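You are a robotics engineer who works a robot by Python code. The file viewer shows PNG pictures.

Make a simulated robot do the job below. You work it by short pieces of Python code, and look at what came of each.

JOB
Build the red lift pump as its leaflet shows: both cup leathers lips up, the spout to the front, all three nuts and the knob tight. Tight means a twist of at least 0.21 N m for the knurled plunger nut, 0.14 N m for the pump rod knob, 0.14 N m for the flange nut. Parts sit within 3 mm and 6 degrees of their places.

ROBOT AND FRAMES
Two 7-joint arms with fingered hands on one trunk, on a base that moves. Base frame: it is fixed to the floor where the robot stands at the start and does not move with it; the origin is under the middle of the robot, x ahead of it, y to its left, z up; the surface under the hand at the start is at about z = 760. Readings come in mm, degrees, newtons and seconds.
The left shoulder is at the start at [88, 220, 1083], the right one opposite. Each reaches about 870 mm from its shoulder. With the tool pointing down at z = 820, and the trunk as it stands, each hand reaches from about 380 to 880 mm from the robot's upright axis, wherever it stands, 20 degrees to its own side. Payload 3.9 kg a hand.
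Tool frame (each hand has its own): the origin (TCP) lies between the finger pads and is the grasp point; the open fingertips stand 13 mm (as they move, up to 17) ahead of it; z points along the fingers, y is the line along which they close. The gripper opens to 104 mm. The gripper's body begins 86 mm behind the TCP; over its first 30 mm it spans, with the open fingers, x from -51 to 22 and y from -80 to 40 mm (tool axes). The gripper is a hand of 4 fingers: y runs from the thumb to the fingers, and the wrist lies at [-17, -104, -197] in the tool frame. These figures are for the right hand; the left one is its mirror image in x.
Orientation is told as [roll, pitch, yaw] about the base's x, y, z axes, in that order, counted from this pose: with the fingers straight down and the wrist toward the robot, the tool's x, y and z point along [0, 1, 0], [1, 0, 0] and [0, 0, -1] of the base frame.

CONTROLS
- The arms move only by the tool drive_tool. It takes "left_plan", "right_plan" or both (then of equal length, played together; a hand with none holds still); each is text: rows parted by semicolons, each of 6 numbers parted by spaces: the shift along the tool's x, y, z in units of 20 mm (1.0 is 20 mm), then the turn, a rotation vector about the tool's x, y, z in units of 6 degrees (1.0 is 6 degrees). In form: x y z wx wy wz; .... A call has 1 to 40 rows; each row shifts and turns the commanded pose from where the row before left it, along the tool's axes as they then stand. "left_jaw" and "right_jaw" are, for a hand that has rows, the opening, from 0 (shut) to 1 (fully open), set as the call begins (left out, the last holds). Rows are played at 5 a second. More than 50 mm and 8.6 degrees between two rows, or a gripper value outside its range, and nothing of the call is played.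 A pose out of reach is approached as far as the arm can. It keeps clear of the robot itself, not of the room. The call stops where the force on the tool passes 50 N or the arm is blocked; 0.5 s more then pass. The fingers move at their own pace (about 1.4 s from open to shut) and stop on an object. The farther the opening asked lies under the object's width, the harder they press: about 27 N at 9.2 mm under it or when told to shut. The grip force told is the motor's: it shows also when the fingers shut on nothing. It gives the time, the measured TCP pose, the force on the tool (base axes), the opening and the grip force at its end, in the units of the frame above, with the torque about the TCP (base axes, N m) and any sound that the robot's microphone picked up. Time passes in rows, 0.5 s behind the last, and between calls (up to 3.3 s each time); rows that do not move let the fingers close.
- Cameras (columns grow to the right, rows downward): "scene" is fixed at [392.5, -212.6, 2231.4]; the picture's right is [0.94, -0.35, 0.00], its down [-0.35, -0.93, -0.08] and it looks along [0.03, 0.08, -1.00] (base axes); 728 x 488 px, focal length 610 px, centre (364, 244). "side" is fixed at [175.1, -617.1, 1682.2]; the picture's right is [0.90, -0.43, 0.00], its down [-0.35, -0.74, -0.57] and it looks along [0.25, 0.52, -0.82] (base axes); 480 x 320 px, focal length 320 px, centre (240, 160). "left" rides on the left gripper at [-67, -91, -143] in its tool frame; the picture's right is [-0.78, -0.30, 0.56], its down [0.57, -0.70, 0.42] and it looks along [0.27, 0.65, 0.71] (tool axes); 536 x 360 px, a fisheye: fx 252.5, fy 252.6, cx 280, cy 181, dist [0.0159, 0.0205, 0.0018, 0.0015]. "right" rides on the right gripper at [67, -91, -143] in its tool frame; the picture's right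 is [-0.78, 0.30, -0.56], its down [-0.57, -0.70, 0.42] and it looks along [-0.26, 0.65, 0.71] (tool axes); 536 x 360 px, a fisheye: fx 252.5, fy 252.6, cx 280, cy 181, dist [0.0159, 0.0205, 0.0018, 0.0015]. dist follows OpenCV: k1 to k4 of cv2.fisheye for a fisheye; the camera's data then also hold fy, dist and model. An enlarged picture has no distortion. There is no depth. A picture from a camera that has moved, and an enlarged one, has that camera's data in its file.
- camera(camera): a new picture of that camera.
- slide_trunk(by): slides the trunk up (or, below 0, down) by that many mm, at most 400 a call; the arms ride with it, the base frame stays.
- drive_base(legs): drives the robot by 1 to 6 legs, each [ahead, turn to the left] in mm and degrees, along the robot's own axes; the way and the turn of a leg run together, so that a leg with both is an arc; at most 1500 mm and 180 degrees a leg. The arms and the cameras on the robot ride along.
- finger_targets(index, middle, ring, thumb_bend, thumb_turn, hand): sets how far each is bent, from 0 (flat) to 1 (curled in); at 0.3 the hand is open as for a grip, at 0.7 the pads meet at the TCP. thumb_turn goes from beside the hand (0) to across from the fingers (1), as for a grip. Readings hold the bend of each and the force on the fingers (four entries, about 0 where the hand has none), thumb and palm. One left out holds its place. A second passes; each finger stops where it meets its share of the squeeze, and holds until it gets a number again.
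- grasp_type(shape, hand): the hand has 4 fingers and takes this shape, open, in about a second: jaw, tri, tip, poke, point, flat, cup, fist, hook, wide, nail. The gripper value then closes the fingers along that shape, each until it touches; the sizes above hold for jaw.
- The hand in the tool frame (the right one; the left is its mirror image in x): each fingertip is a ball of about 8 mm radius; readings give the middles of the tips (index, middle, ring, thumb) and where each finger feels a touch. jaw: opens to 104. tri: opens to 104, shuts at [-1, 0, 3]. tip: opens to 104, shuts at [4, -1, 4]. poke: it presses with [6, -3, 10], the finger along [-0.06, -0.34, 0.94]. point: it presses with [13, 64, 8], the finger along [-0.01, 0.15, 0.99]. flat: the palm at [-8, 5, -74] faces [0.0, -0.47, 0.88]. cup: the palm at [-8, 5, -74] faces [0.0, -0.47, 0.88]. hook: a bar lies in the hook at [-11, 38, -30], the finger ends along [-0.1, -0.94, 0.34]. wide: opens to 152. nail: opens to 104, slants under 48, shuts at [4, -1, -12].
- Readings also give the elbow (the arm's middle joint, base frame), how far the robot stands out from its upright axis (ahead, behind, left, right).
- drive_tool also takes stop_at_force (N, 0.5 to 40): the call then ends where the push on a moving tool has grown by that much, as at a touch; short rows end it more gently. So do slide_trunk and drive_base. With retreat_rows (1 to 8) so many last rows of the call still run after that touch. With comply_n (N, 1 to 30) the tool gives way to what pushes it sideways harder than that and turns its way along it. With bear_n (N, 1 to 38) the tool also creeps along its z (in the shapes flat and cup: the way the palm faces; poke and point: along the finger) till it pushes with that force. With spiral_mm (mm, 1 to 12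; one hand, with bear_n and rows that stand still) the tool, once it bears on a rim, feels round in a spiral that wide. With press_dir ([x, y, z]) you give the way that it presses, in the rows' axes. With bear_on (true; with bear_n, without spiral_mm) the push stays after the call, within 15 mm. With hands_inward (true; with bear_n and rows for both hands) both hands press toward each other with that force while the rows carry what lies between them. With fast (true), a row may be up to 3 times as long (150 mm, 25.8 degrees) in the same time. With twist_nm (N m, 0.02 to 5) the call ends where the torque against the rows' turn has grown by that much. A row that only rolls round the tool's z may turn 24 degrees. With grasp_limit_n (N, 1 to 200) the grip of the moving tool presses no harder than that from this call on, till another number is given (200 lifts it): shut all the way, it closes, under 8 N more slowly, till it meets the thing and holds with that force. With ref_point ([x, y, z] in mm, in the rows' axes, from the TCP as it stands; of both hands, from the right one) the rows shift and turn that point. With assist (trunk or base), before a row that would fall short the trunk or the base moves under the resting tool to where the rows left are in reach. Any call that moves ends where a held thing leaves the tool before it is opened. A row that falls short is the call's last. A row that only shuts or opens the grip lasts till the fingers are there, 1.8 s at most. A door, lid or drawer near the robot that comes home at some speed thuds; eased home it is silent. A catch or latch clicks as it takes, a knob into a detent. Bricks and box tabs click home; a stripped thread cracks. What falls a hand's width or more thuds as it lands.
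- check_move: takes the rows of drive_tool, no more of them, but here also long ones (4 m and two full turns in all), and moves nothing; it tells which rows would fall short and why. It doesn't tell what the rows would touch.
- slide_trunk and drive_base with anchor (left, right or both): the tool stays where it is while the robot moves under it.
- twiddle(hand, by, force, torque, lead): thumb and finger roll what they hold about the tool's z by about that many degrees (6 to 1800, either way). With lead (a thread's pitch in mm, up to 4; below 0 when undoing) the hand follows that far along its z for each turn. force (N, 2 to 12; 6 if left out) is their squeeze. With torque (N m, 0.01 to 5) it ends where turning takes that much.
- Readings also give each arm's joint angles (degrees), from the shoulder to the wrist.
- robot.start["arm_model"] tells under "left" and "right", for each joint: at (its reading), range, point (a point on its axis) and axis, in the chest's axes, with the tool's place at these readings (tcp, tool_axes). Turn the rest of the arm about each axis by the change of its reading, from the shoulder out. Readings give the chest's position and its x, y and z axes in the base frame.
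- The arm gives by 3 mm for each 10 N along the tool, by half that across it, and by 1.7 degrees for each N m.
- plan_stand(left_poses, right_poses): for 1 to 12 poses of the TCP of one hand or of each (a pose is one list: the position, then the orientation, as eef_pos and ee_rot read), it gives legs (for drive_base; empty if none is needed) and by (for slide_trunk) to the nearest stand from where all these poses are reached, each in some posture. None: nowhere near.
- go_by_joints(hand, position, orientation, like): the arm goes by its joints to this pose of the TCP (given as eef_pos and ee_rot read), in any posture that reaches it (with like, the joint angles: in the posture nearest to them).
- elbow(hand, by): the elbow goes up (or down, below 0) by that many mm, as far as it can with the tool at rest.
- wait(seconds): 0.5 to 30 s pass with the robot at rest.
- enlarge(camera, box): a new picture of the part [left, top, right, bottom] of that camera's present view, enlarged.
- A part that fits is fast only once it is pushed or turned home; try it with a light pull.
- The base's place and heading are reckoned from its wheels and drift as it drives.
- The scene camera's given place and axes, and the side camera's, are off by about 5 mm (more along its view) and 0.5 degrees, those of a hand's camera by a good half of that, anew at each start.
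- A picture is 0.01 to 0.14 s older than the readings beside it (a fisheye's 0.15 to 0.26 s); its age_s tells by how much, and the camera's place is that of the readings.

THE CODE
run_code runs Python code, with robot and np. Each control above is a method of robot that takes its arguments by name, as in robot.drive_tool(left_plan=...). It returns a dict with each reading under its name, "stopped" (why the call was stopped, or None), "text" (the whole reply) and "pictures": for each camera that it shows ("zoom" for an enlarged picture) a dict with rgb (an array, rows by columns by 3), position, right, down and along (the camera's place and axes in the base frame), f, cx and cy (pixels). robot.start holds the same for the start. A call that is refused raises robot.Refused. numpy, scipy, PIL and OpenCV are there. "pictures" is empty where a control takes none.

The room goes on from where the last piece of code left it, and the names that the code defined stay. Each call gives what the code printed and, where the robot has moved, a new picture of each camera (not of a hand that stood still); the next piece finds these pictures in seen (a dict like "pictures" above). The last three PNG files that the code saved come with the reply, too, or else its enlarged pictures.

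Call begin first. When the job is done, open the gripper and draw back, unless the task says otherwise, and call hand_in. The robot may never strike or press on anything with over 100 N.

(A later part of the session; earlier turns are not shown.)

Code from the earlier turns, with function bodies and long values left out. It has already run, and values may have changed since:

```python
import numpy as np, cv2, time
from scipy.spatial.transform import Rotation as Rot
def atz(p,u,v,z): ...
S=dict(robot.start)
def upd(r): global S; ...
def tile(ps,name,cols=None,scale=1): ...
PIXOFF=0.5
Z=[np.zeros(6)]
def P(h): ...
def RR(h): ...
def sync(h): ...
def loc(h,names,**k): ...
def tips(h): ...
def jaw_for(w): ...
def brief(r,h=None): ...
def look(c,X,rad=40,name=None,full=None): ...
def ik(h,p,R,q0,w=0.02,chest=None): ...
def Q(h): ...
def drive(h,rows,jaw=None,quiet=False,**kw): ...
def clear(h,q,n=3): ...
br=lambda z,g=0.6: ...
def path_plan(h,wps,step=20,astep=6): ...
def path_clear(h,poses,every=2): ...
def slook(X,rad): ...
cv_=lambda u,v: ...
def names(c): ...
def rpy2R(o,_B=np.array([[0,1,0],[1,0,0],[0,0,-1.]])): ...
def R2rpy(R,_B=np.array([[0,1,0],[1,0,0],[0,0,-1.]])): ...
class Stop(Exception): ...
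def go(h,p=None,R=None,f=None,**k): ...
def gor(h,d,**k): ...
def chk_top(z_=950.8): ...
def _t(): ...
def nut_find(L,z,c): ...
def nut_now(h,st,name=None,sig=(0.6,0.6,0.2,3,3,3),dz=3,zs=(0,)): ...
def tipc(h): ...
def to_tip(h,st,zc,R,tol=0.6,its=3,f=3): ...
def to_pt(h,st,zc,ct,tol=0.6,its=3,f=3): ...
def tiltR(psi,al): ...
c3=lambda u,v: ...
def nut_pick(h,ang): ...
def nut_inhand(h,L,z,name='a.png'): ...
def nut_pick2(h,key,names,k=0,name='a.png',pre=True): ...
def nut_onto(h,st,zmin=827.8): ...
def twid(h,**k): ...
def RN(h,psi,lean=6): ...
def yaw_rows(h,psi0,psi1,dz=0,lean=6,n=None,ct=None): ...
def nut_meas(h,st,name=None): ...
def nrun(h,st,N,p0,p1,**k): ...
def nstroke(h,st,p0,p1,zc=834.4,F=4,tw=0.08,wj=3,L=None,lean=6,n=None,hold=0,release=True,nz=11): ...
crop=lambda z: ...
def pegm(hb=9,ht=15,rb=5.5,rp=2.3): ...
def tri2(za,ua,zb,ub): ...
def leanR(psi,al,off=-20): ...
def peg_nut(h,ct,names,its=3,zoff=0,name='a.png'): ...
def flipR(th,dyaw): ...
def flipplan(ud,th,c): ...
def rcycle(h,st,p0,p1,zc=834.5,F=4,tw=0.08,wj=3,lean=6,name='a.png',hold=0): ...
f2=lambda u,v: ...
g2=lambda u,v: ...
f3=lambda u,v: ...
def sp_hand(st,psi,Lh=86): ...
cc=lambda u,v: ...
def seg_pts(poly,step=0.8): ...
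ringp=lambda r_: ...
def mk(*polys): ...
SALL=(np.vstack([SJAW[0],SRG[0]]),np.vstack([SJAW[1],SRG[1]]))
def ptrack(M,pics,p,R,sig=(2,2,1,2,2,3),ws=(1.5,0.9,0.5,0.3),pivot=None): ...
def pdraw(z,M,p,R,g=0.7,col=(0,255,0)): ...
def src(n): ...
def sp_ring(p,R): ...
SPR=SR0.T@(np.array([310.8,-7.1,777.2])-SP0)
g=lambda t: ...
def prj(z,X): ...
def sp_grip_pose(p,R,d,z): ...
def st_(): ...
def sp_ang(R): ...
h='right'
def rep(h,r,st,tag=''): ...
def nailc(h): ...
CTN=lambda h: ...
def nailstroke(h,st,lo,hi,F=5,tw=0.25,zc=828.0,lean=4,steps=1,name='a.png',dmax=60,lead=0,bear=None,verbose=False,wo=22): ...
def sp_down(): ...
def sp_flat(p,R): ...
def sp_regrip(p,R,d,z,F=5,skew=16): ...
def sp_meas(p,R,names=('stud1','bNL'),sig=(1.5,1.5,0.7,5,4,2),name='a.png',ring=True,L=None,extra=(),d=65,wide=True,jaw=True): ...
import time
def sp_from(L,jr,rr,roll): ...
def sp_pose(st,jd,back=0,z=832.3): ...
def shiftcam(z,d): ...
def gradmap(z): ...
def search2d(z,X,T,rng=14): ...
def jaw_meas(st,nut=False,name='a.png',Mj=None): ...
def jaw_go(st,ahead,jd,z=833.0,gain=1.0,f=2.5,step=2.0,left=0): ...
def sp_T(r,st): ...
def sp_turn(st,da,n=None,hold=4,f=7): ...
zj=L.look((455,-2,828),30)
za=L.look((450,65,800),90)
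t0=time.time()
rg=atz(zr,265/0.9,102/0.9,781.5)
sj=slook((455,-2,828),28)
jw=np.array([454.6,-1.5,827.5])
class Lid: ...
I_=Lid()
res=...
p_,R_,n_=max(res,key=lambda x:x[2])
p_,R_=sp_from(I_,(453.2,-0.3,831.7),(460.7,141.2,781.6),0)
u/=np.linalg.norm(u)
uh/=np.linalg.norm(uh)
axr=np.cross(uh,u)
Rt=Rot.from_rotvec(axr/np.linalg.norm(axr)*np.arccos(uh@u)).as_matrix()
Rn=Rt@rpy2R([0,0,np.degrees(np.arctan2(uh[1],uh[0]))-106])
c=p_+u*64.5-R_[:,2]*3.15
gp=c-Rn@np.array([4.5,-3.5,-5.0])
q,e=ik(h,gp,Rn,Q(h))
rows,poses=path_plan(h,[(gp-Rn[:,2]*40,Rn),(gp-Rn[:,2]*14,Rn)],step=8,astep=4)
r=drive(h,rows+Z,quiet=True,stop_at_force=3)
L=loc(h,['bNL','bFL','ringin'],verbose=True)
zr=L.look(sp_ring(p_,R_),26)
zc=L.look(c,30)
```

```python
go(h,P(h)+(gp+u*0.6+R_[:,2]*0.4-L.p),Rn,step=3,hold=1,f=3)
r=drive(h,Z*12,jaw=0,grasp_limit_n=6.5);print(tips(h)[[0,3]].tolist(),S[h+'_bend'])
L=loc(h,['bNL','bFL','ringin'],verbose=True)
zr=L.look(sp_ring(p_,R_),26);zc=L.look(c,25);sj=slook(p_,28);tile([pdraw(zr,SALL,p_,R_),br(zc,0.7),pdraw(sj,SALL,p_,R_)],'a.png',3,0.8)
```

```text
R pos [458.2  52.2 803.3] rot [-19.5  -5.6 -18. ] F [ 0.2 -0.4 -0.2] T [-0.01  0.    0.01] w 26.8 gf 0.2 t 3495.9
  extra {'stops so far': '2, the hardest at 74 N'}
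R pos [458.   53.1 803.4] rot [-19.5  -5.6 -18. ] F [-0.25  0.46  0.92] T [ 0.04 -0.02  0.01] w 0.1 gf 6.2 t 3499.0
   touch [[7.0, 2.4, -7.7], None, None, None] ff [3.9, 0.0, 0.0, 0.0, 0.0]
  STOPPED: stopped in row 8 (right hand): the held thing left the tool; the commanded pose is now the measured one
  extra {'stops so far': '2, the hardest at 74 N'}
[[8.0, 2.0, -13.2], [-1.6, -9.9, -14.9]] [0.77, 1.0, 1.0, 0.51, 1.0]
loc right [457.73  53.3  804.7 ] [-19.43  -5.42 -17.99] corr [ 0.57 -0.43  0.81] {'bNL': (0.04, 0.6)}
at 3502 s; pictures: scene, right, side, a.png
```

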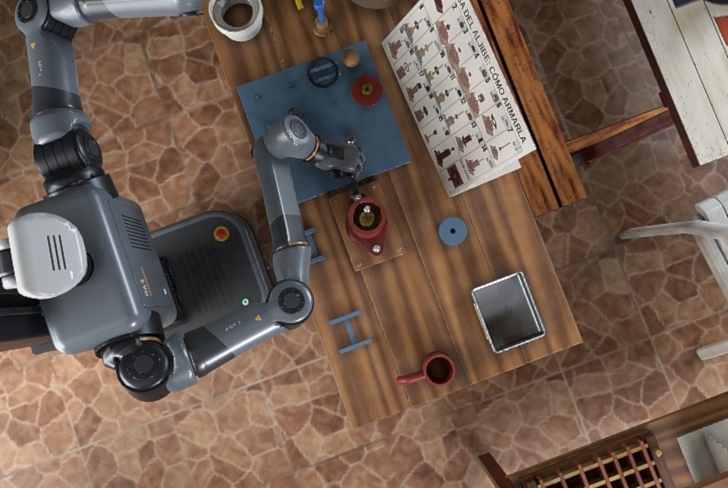

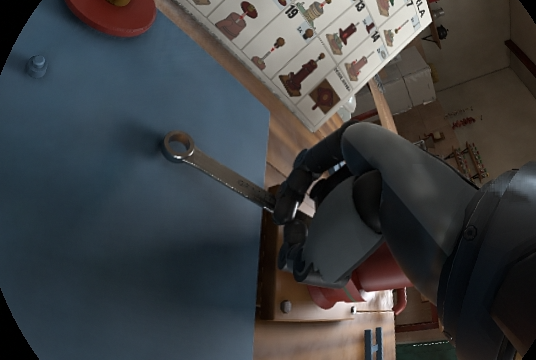

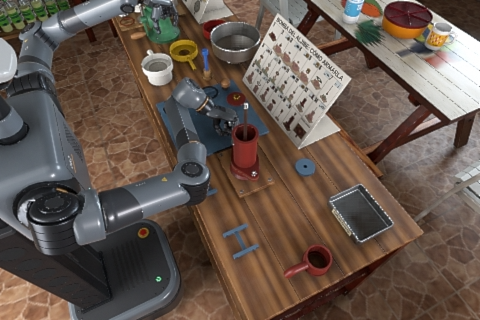

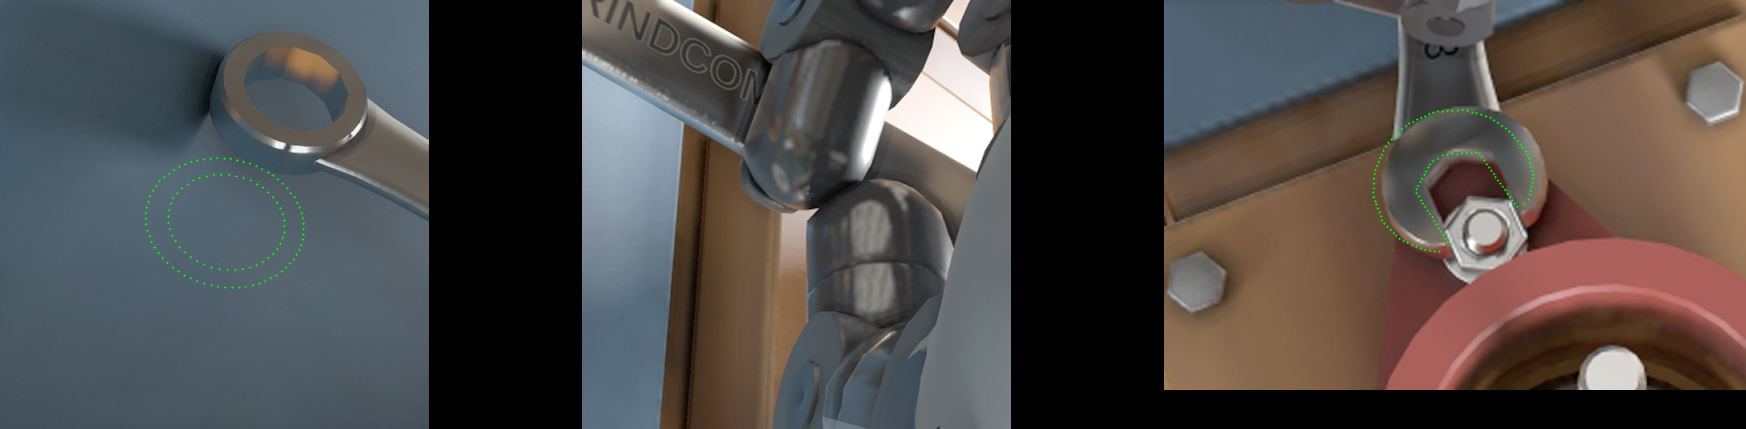

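```python
sync(h)
gor(h,-RR(h)[:,2]*16,step=4,hold=1)
r=drive(h,Z*4,jaw=jaw_for(28),grasp_limit_n=200,quiet=True)
L=loc(h,['bNL','bFL','ringin'],verbose=True)
zr=L.look((485,139,781.6),28);sr=slook((485,139,781.6),28);sj=slook((455,0,830),28)
tile([br(zr,0.7),br(sr,0.7),br(sj,0.7),br(L.look(c,90),0.7)],'a.png',2,1)
```

```text
R pos [459.4  57.6 818.6] rot [-19.5  -5.6 -18. ] F [-0.4 -1.1 -0.6] T [-0.01 -0.03 -0.03] w 0.1 gf 6.7 t 3503.4
  extra {'stops so far': '2, the hardest at 74 N'}
loc right [458.82  58.69 819.16] [-19.55  -5.36 -17.87] corr [-0.46 -0.16  1.36] {'bNL': (0.07, 0.6), 'bFL': (0.12, 0.5)}
at 3506 s; pictures: scene, right, side, a.png
```

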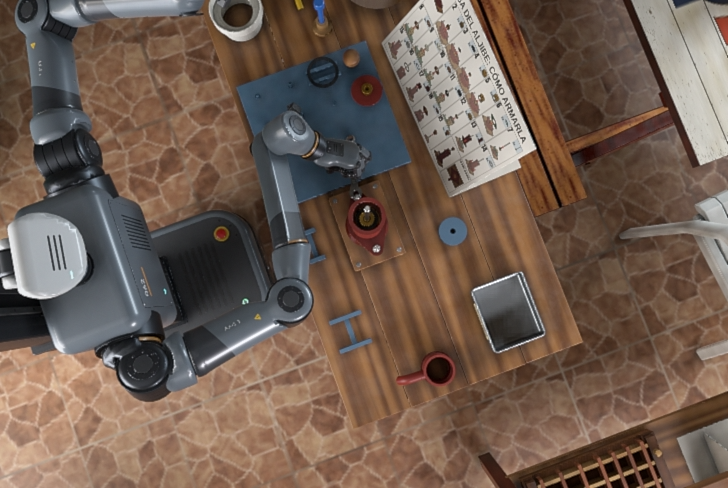

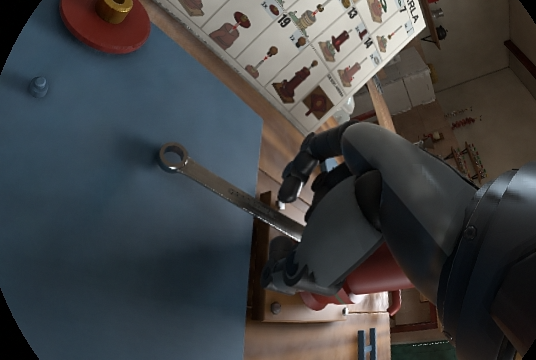

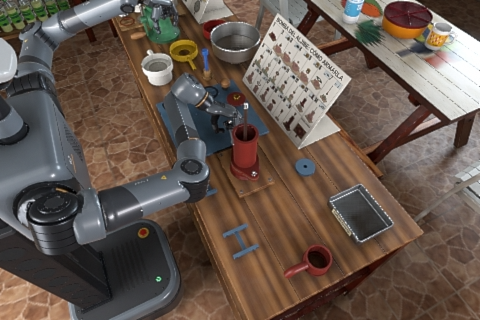

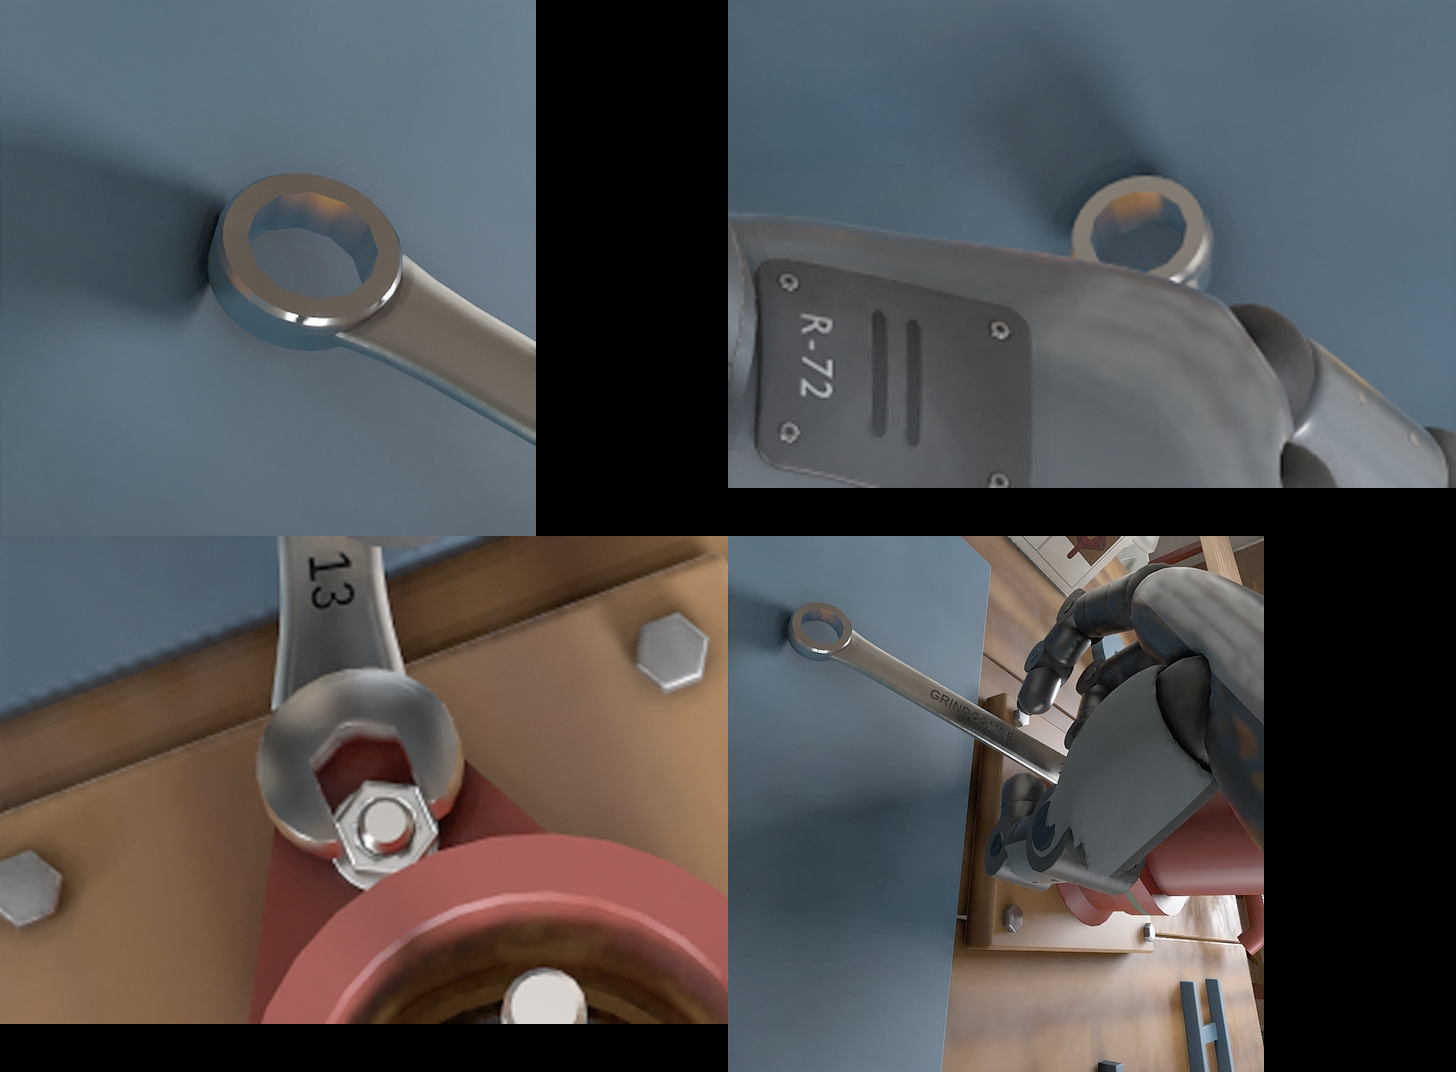

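```python
rg=tri2(zr,(312,245),sr,(412,232));print(rg)
jw=atz(sj,367,243,830.5);print(jw,np.linalg.norm(rg-jw))
p_,R_=sp_from(I_,jw,rg,0)
p2,R2,n_=ptrack(SALL,[zr,sr,sj],p_,R_,sig=(1,0.5,0.5,3,1,1),ws=(0.9,0.6,0.35));print(p2,sp_ang(R2),n_,sp_ring(p2,R2))
u=R_@np.r_[SPR[:2],0];u/=np.linalg.norm(u);uh=u*[1,1,0];uh/=np.linalg.norm(uh)
axr=np.cross(uh,u);Rt=Rot.from_rotvec(axr/np.linalg.norm(axr)*np.arccos(uh@u)).as_matrix()
Rn=Rt@rpy2R([0,0,np.degrees(np.arctan2(uh[1],uh[0]))-105]);c=p_+u*64.5-R_[:,2]*3.15;gp=c-Rn@np.array([4.5,-3.0,-6.8])
q,e=ik(h,gp,Rn,Q(h));print(gp,R2rpy(Rn),q,e,clear(h,q,1)[:2])
# handle edges drawn for a height check
zc=L.look(c,35);im=np.ascontiguousarray(br(zc,0.7)['rgb'].astype(np.uint8));sd=np.cross(R_[:,2],u)
for t_ in np.arange(45,110,3):
    for s_ in(-6.8,6.8):
        for q_ in prj(zc,np.array([p_+u*t_-R_[:,2]*3.15+sd*s_]))+PIXOFF: cv2.circle(im,(int(q_[0]),int(q_[1])),1,(0,255,0),-1)
tile([pdraw(zr,SALL,p2,R2),pdraw(sj,SALL,p2,R2),im],'a.png',3,0.8)
```

```text
[491.38 136.82 779.92]
[455.11  -2.29 830.5 ] 152.40525288161876
[455.11  -2.23 830.99] [ -0.5 -20.5 -90. ] 156 [491.08 134.58 779.96]
[470.    47.95 800.81] [-19.4   -5.09 -28.74] [  75.24    8.31  -78.04   71.88   38.38 -109.86   96.84] 0.0029993965443551726 [(45, 'palm', 's1')]
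at 3506 s; pictures: a.png
```

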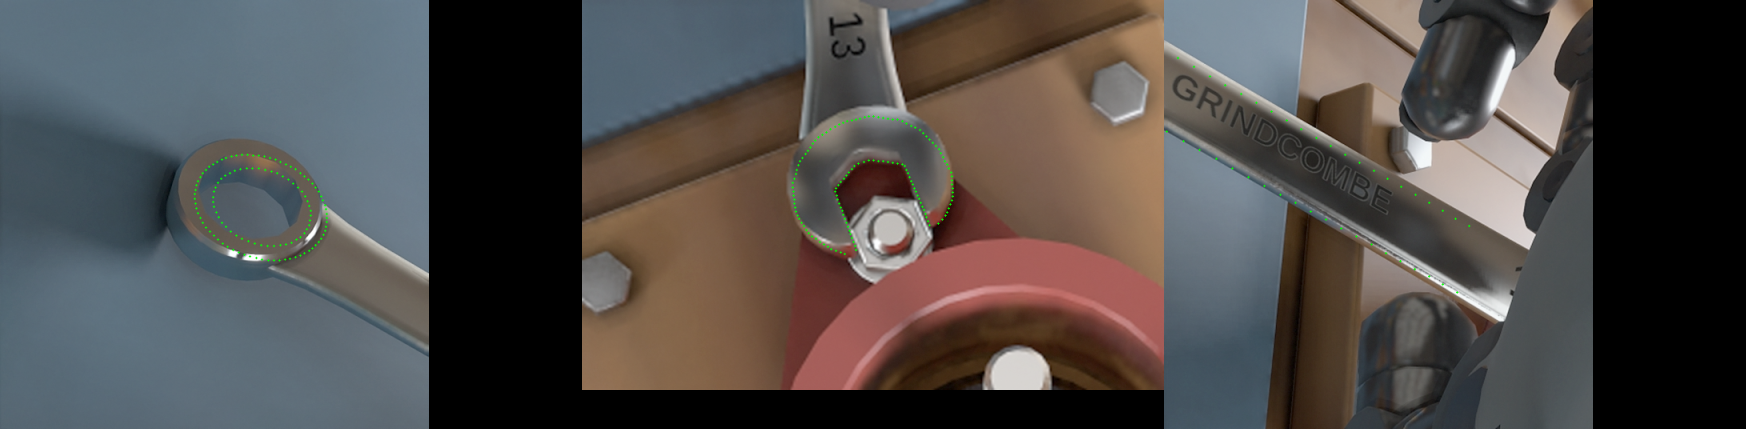

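```python
p_,R_=sp_from(I_,(455.4,-0.3,830.5),(491.4,136.8,779.9),0)
c=p_+u*64.5-R_[:,2]*3.15;gp=c-Rn@np.array([4.5,-3.0,-6.8])
go(h,gp-Rn[:,2]*15,Rn,step=4,astep=3,hold=1,f=3)
go(h,gp,Rn,step=3,hold=1,f=3)
L=loc(h,['bNL','bFL','ringin','stud1'],verbose=True);print('handle in tool',L.R.T@(c-L.p))
e=gp-L.p
if np.linalg.norm(e)>0.9: gor(h,e,step=2,hold=1,f=3)
L=loc(h,['bNL','bFL','ringin','stud1'],verbose=True);print('handle in tool',L.R.T@(c-L.p))
zc0=L.look(c,25)
r=drive(h,Z*12,jaw=0,grasp_limit_n=5.5);print(tips(h)[[0,3]].tolist(),S[h+'_bend'])
L=loc(h,['bNL','bFL','ringin'],verbose=False)
zr=L.look(sp_ring(p_,R_),26);zc=L.look(c,25);sj=slook(p_,28);tile([br(zc0,0.7),br(zc,0.7),pdraw(zr,SALL,p_,R_),pdraw(sj,SALL,p_,R_)],'a.png',2,0.8)
```

```text
R pos [471.2  54.9 815. ] rot [-19.3  -5.3 -28.8] F [-0.2  0.2  0.3] T [ 0.    0.03 -0.02] w 27.7 gf 0.0 t 3506.9
  extra {'stops so far': '2, the hardest at 74 N'}
R pos [470.3  49.2 800.2] rot [-19.3  -5.2 -28.8] F [ 0.4 -0.5  1.1] T [-0.01 -0.01  0.02] w 27.7 gf 0.1 t 3508.5
  extra {'stops so far': '2, the hardest at 74 N'}
loc right [469.9   48.83 800.42] [-19.42  -5.23 -28.8 ] corr [-0.5  -0.39  0.89] {'bNL': (0.05, 0.6)}
handle in tool [ 5.44 -3.15 -7.58]
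R pos [470.3  50.7 801.3] rot [-19.3  -5.2 -28.8] F [0.1 0.5 0.2] T [0.01 0.04 0.02] w 27.7 gf 0.0 t 3509.6
  extra {'stops so far': '2, the hardest at 74 N'}
loc right [470.2   51.52 802.86] [-19.34  -5.36 -28.67] corr [0.08 2.02 1.74] {'bNL': (0.08, 0.7), 'bFL': (0.13, 0.5)}
handle in tool [ 3.93 -2.33 -4.36]
R pos [469.8  49.9 801.6] rot [-19.3  -5.1 -28.8] F [0.44 0.58 1.37] T [ 0.01  0.03 -0.04] w 0.0 gf 5.6 t 3513.7
   touch [[5.6, -0.1, -10.1], None, None, [-0.3, -9.1, -9.1]] ff [0.3, 0.0, 0.0, 0.0, 2.4]
  extra {'stops so far': '2, the hardest at 74 N'}
[[6.8, 2.8, -12.0], [0.0, -11.5, -14.0]] [0.76, 1.0, 1.0, 0.5, 1.0]
at 3514 s; pictures: scene, right, side, a.png
```

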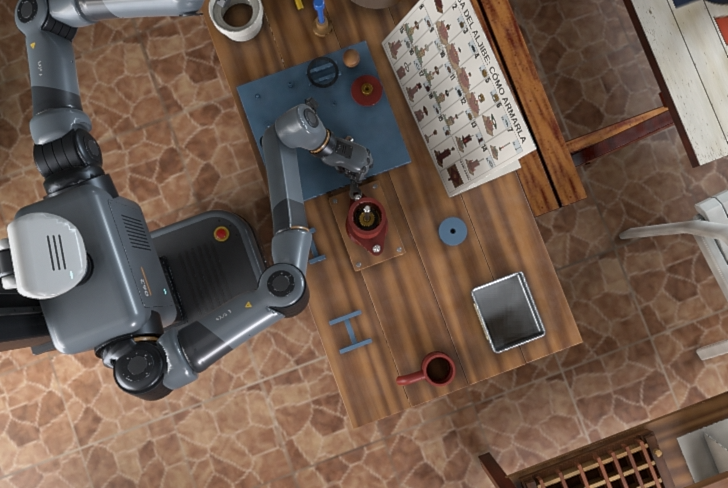

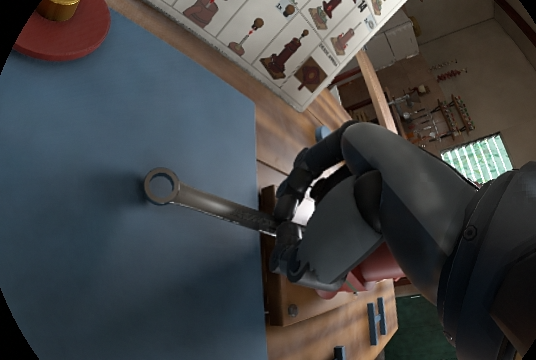

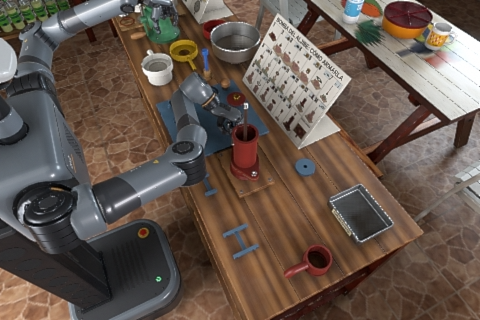

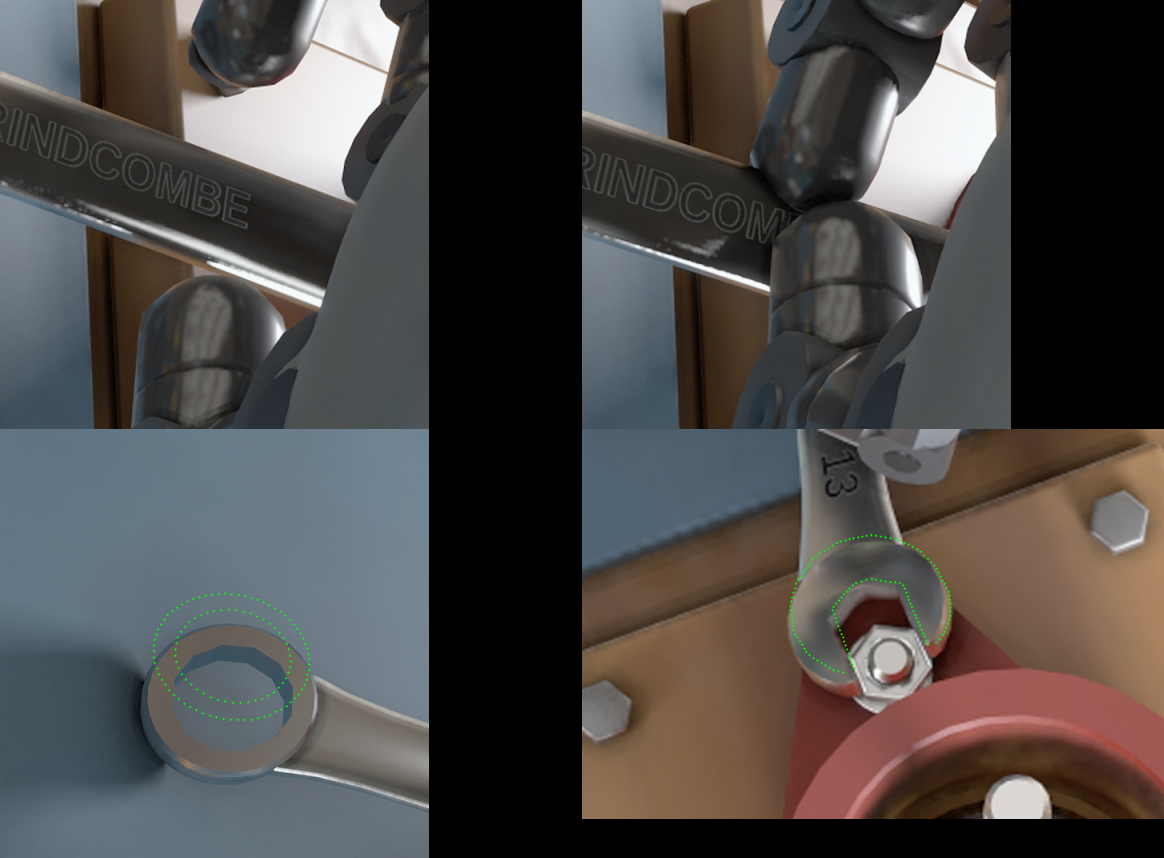

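```python
def ringpix():
    z=look('right',P(h)+RR(h)@np.array([88,-24,-7.]),24);return br(z,0.7)
a0=ringpix();s0=br(look('side',c,45),0.7)
gor(h,-RR(h)[:,2]*3.5,step=1.5,hold=2)
a1=ringpix();s1=br(look('side',c,45),0.7)
tile([a0,a1,br(look('right',P(h)+RR(h)@np.array([4,-4,-7.]),25),0.7),s0,s1,br(slook(p_,28),0.7)],'a.png',3,0.8)
```

```text
R pos [470.4  52.5 803.6] rot [-19.3  -5.1 -28.8] F [ 0.11  0.25 -0.49] T [ 0.01 -0.02  0.02] w 0.0 gf 5.1 t 3515.3
   touch [[4.2, -1.8, -8.2], None, None, [-0.5, -7.7, -6.9]] ff [4.9, 0.0, 0.0, 0.0, 8.0]
  extra {'stops so far': '2, the hardest at 74 N'}
at 3516 s; pictures: scene, side, a.png
```

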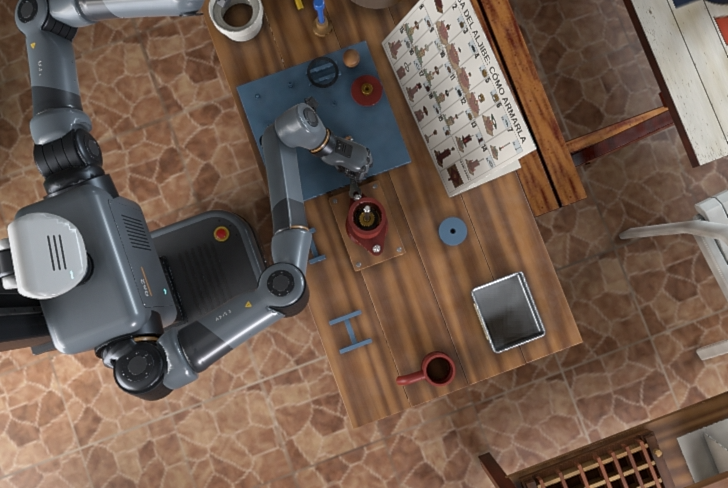

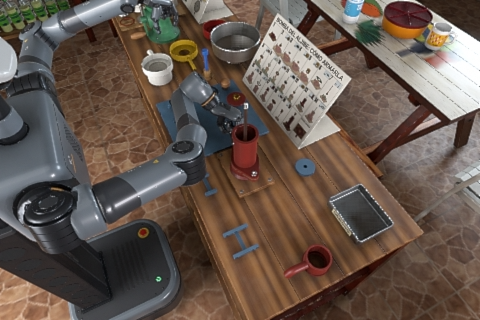

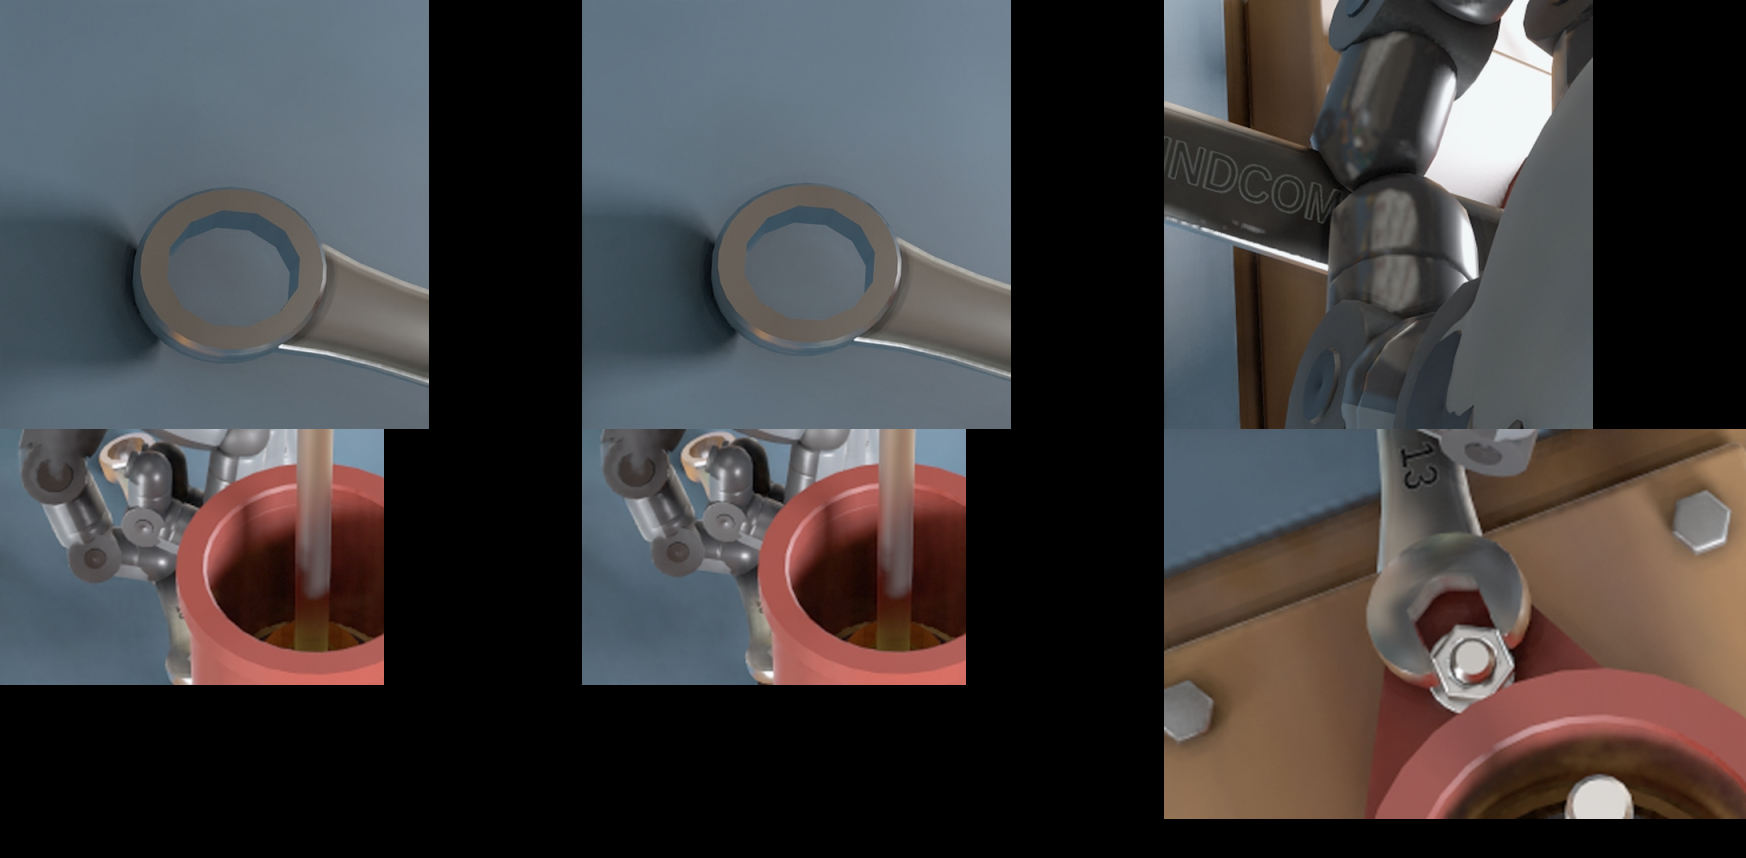

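```python
gor(h,-RR(h)[:,2]*4.5,step=1.5,hold=3)
a2=ringpix();s1=br(look('side',c,45),0.7)
tile([a1,a2,br(look('right',P(h)+RR(h)@np.array([4,-4,-7.]),25),0.7),s1,br(look('right',P(h)+RR(h)@np.array([30,-4,-7.]),80),0.7),br(slook(p_,28),0.7)],'a.png',3,0.8)
```

```text
R pos [471.5  53.6 808.1] rot [-19.3  -5.2 -28.8] F [ 0.11  0.22 -0.58] T [ 0.01  0.   -0.02] w 0.0 gf 4.9 t 3517.3
   touch [[5.3, -1.2, -8.4], None, None, [-0.5, -8.3, -8.1]] ff [4.6, 0.1, 0.1, 0.1, 6.9]
  extra {'stops so far': '2, the hardest at 74 N'}
at 3518 s; pictures: scene, right, side, a.png
```

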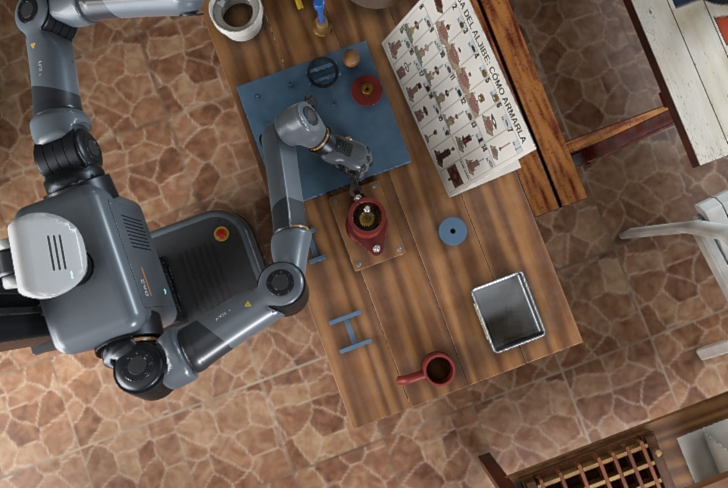

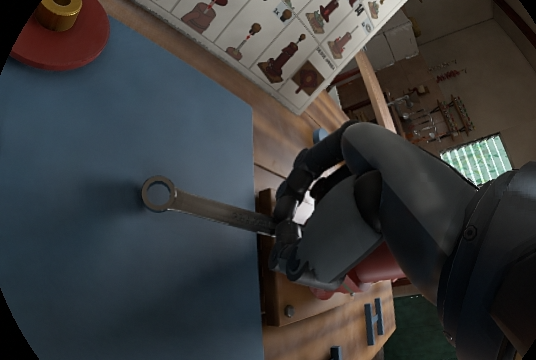

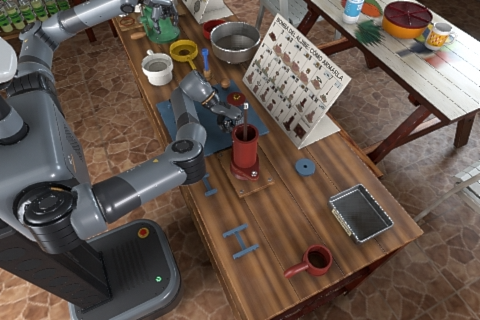

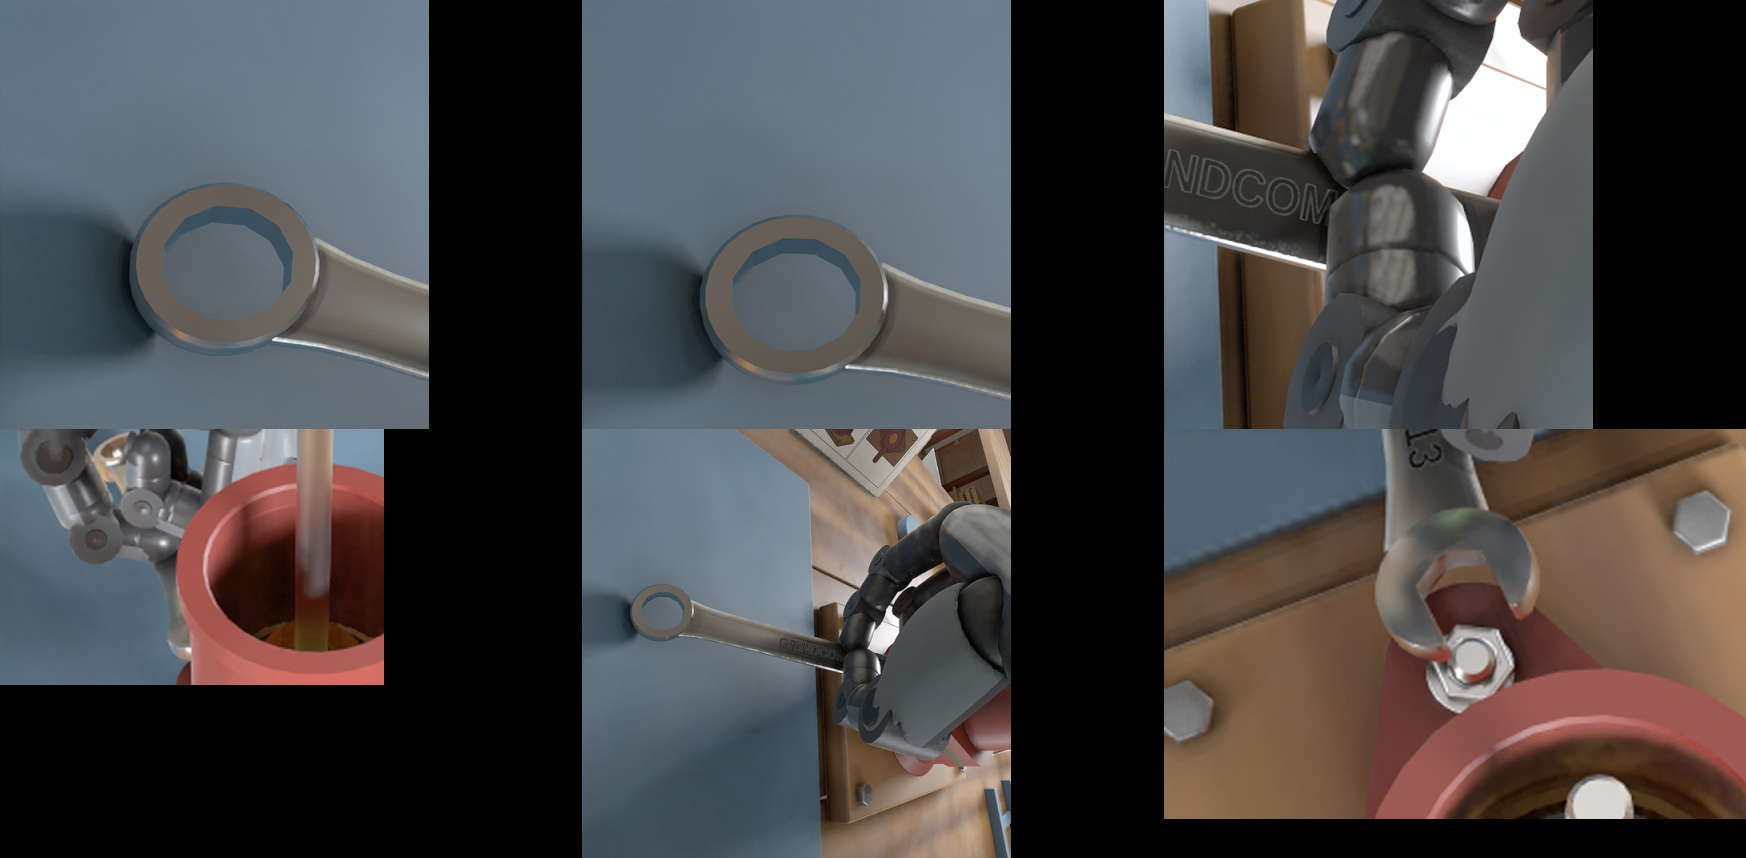

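```python
gor(h,(4,20,2),step=3,hold=1,f=4)
def ring_to(zt,maxn=30):
    for i in range(maxn):
        b=S[h+'_bend'][2]
        r=robot.finger_targets(ring=max(0.775,b-0.06),hand=h);upd(r)
        if tips(h)[2][2]>zt or S[h+'_finger forces'][2]>0.6: break
    print(i,S[h+'_bend'],S[h+'_finger forces'],tips(h)[2],S.get(h+'_touch'))
ring_to(-19)
r=robot.finger_targets(ring=S[h+'_bend'][2]+0.003,hand=h);upd(r);upd(robot.wait(seconds=1));print(S[h+'_bend'],S[h+'_finger forces'],tips(h)[2])
a1=ringpix()
gor(h,(0,2,8),step=2,hold=3);a2=ringpix();print(tips(h)[2])
tile([a1,a2,br(look('right',P(h)+RR(h)@np.array([30,-4,-7.]),80),0.7),br(look('side',P(h),55),0.7),br(slook(p_+[4,22,5],28),0.7)],'a.png',3,0.8)
```

```text
R pos [474.9  73.8 811.2] rot [-19.3  -5.2 -28.8] F [-0.1  0.  -0.3] T [-0.03 -0.03  0.  ] w 0.0 gf 4.7 t 3519.7
   touch [[5.4, -2.7, -9.2], None, None, [0.5, -8.0, -8.1]] ff [4.6, 0.1, 0.1, 0.0, 6.8]
  extra {'stops so far': '2, the hardest at 74 N'}
17 [0.77, 0.99, 0.78, 0.52, 1.0] [3.8, 0.0, 0.7, 0.1, 6.6, 0.0] [-29.4  -3.4 -17.3] [[2.8, -2.4, -7.9], None, [-30.3, 12.8, -9.3], [-0.3, -8.3, -6.6]]
[0.77, 0.99, 0.79, 0.52, 1.0] [3.7, 0.1, 0.4, 0.0, 5.7, 0.0] [-28.7  -7.8 -17.4]
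R pos [476.4  75.1 817.5] rot [-19.3  -5.2 -28.8] F [-0.09  0.14 -1.18] T [-0.01  0.    0.02] w 0.0 gf 5.3 t 3539.9
   touch [[3.1, -1.3, -8.5], None, [-30.1, 9.0, -9.2], [-0.8, -7.7, -6.7]] ff [3.9, 0.0, 0.4, 0.0, 5.7]
  extra {'stops so far': '2, the hardest at 74 N'}
[-28.7  -7.8 -17.4]
at 3540 s; pictures: scene, right, side, a.png
```

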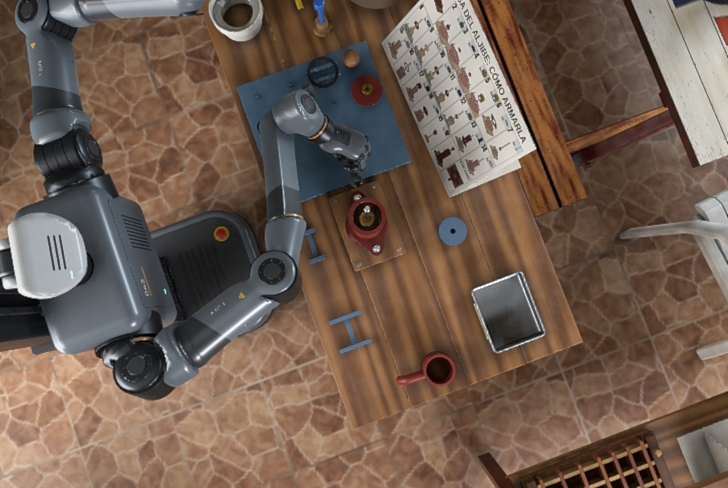

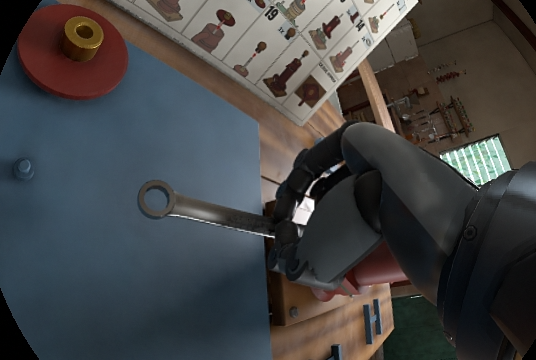

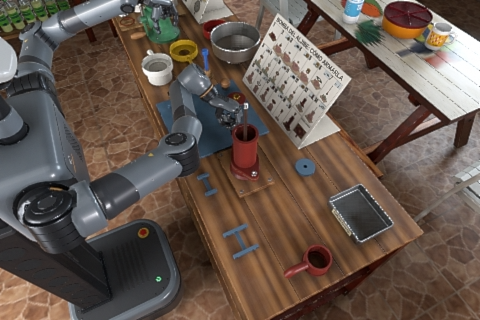

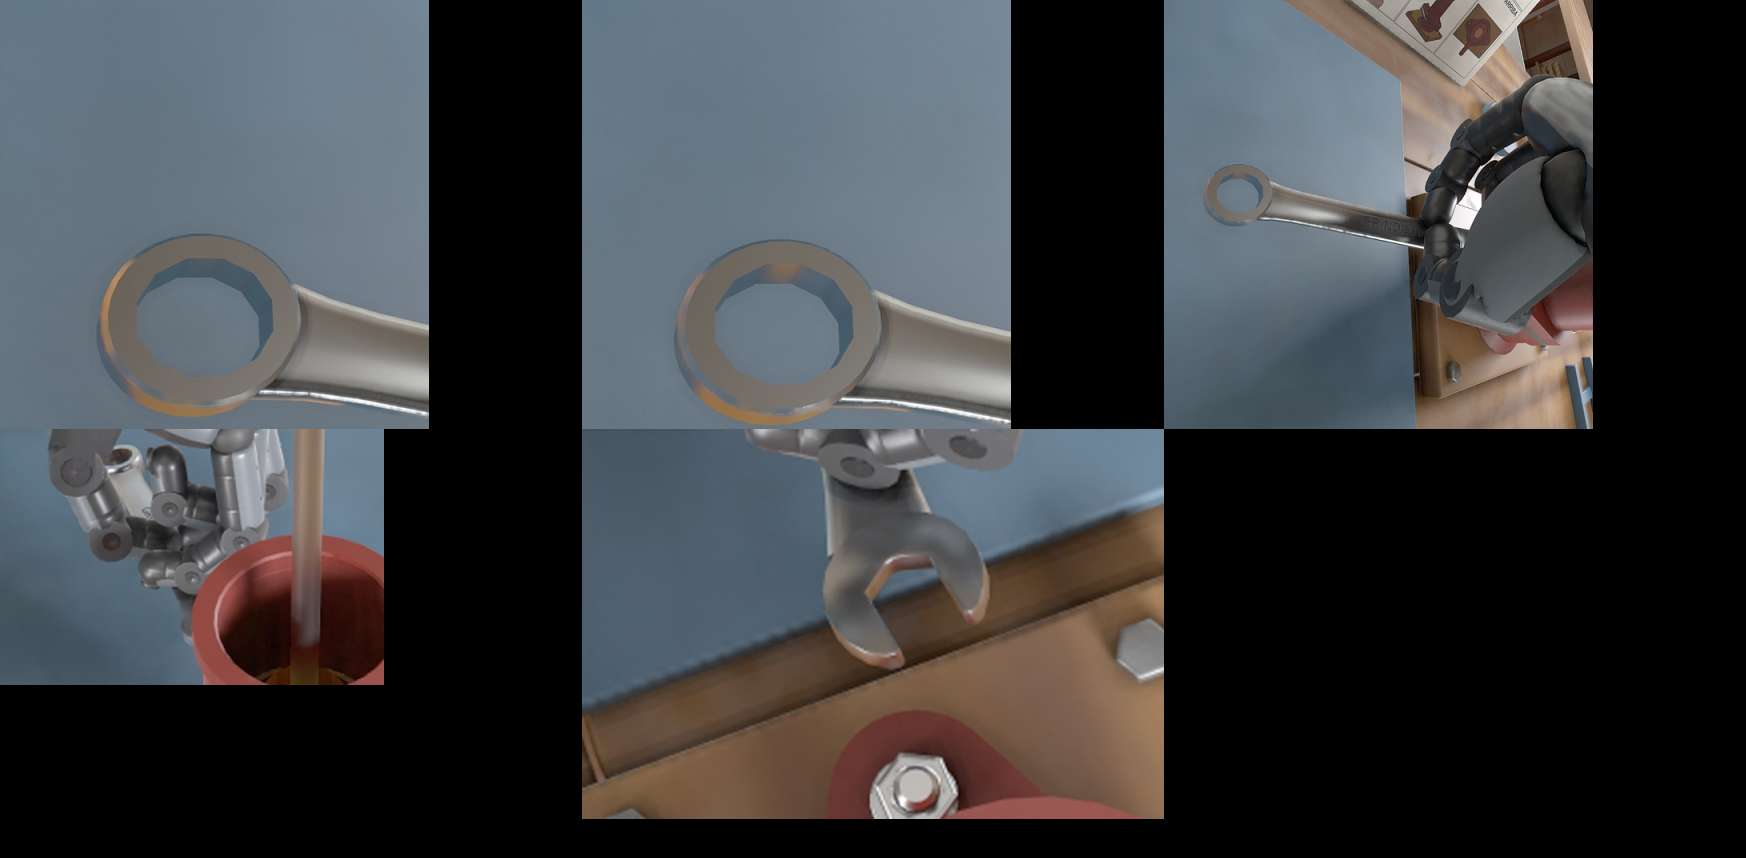

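```python
rows,poses=path_plan(h,[(P(h)+[-10,12,10],rpy2R([-10,0,-20])),([425,85,832],rpy2R([0,5,5])),([385,62,828],rpy2R([0,8,32]))],step=7,astep=3);path_clear(h,poses,6)
r=drive(h,rows+Z,quiet=True,stop_at_force=3);brief(r,h);assert not r['stopped']
L=loc(h,['bNL','bFL','ringin'],verbose=True)
rg0=L.p+L.R@np.array([86,-31,-10.]);j0=L.p+L.R@np.array([-56,14,-9.])
zr=L.look(rg0,26);sr=slook(rg0,28);sj=slook(j0,28);dj=look('side',j0,30)
tile([br(z,0.7) for z in(zr,sr,sj,dj)],'a.png',2,1)
```

```text
0 [  87.    8.  -86.   71.   54. -103.  101.] 0.0 [(78, 'palm', 's1'), (85, 'palm', 'cyl')]
6 [ 83.  20. -82.  89.  51. -94.  99.] 0.0 [(78, 'palm', 'cyl'), (78, 'palm', 's1')]
12 [ 79.  31. -80. 103.  49. -83.  90.] 0.0 [(70, 'palm', 'cyl'), (72, 'palm', 's1')]
18 [ 77.  38. -79. 111.  51. -74.  76.] 0.0 [(64, 'palm', 'cyl'), (67, 'neck', 'cyl')]
23 [ 76.  43. -79. 116.  56. -68.  63.] 0.0 [(58, 'neck', 'cyl'), (60, 'palm', 'cyl')]
R pos [386.7  60.8 827.3] rot [ 0.1  8.  31.9] F [ 0.6 -0.9 -0.6] T [0.04 0.02 0.02] w 0.0 gf 4.7 t 3545.9
   touch [[4.3, -2.8, -7.8], None, [-29.9, 8.5, -8.9], [-1.5, -8.5, -7.5]] ff [3.3, 0.0, 0.4, 0.0, 5.2]
  extra {'stops so far': '2, the hardest at 74 N'}
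loc right [386.25  61.74 827.28] [ 0.11  7.97 31.86] corr [ 1.41 -0.89  0.26] {'ringin': (0.08, 0.8)}
at 3546 s; pictures: scene, right, side, a.png
```

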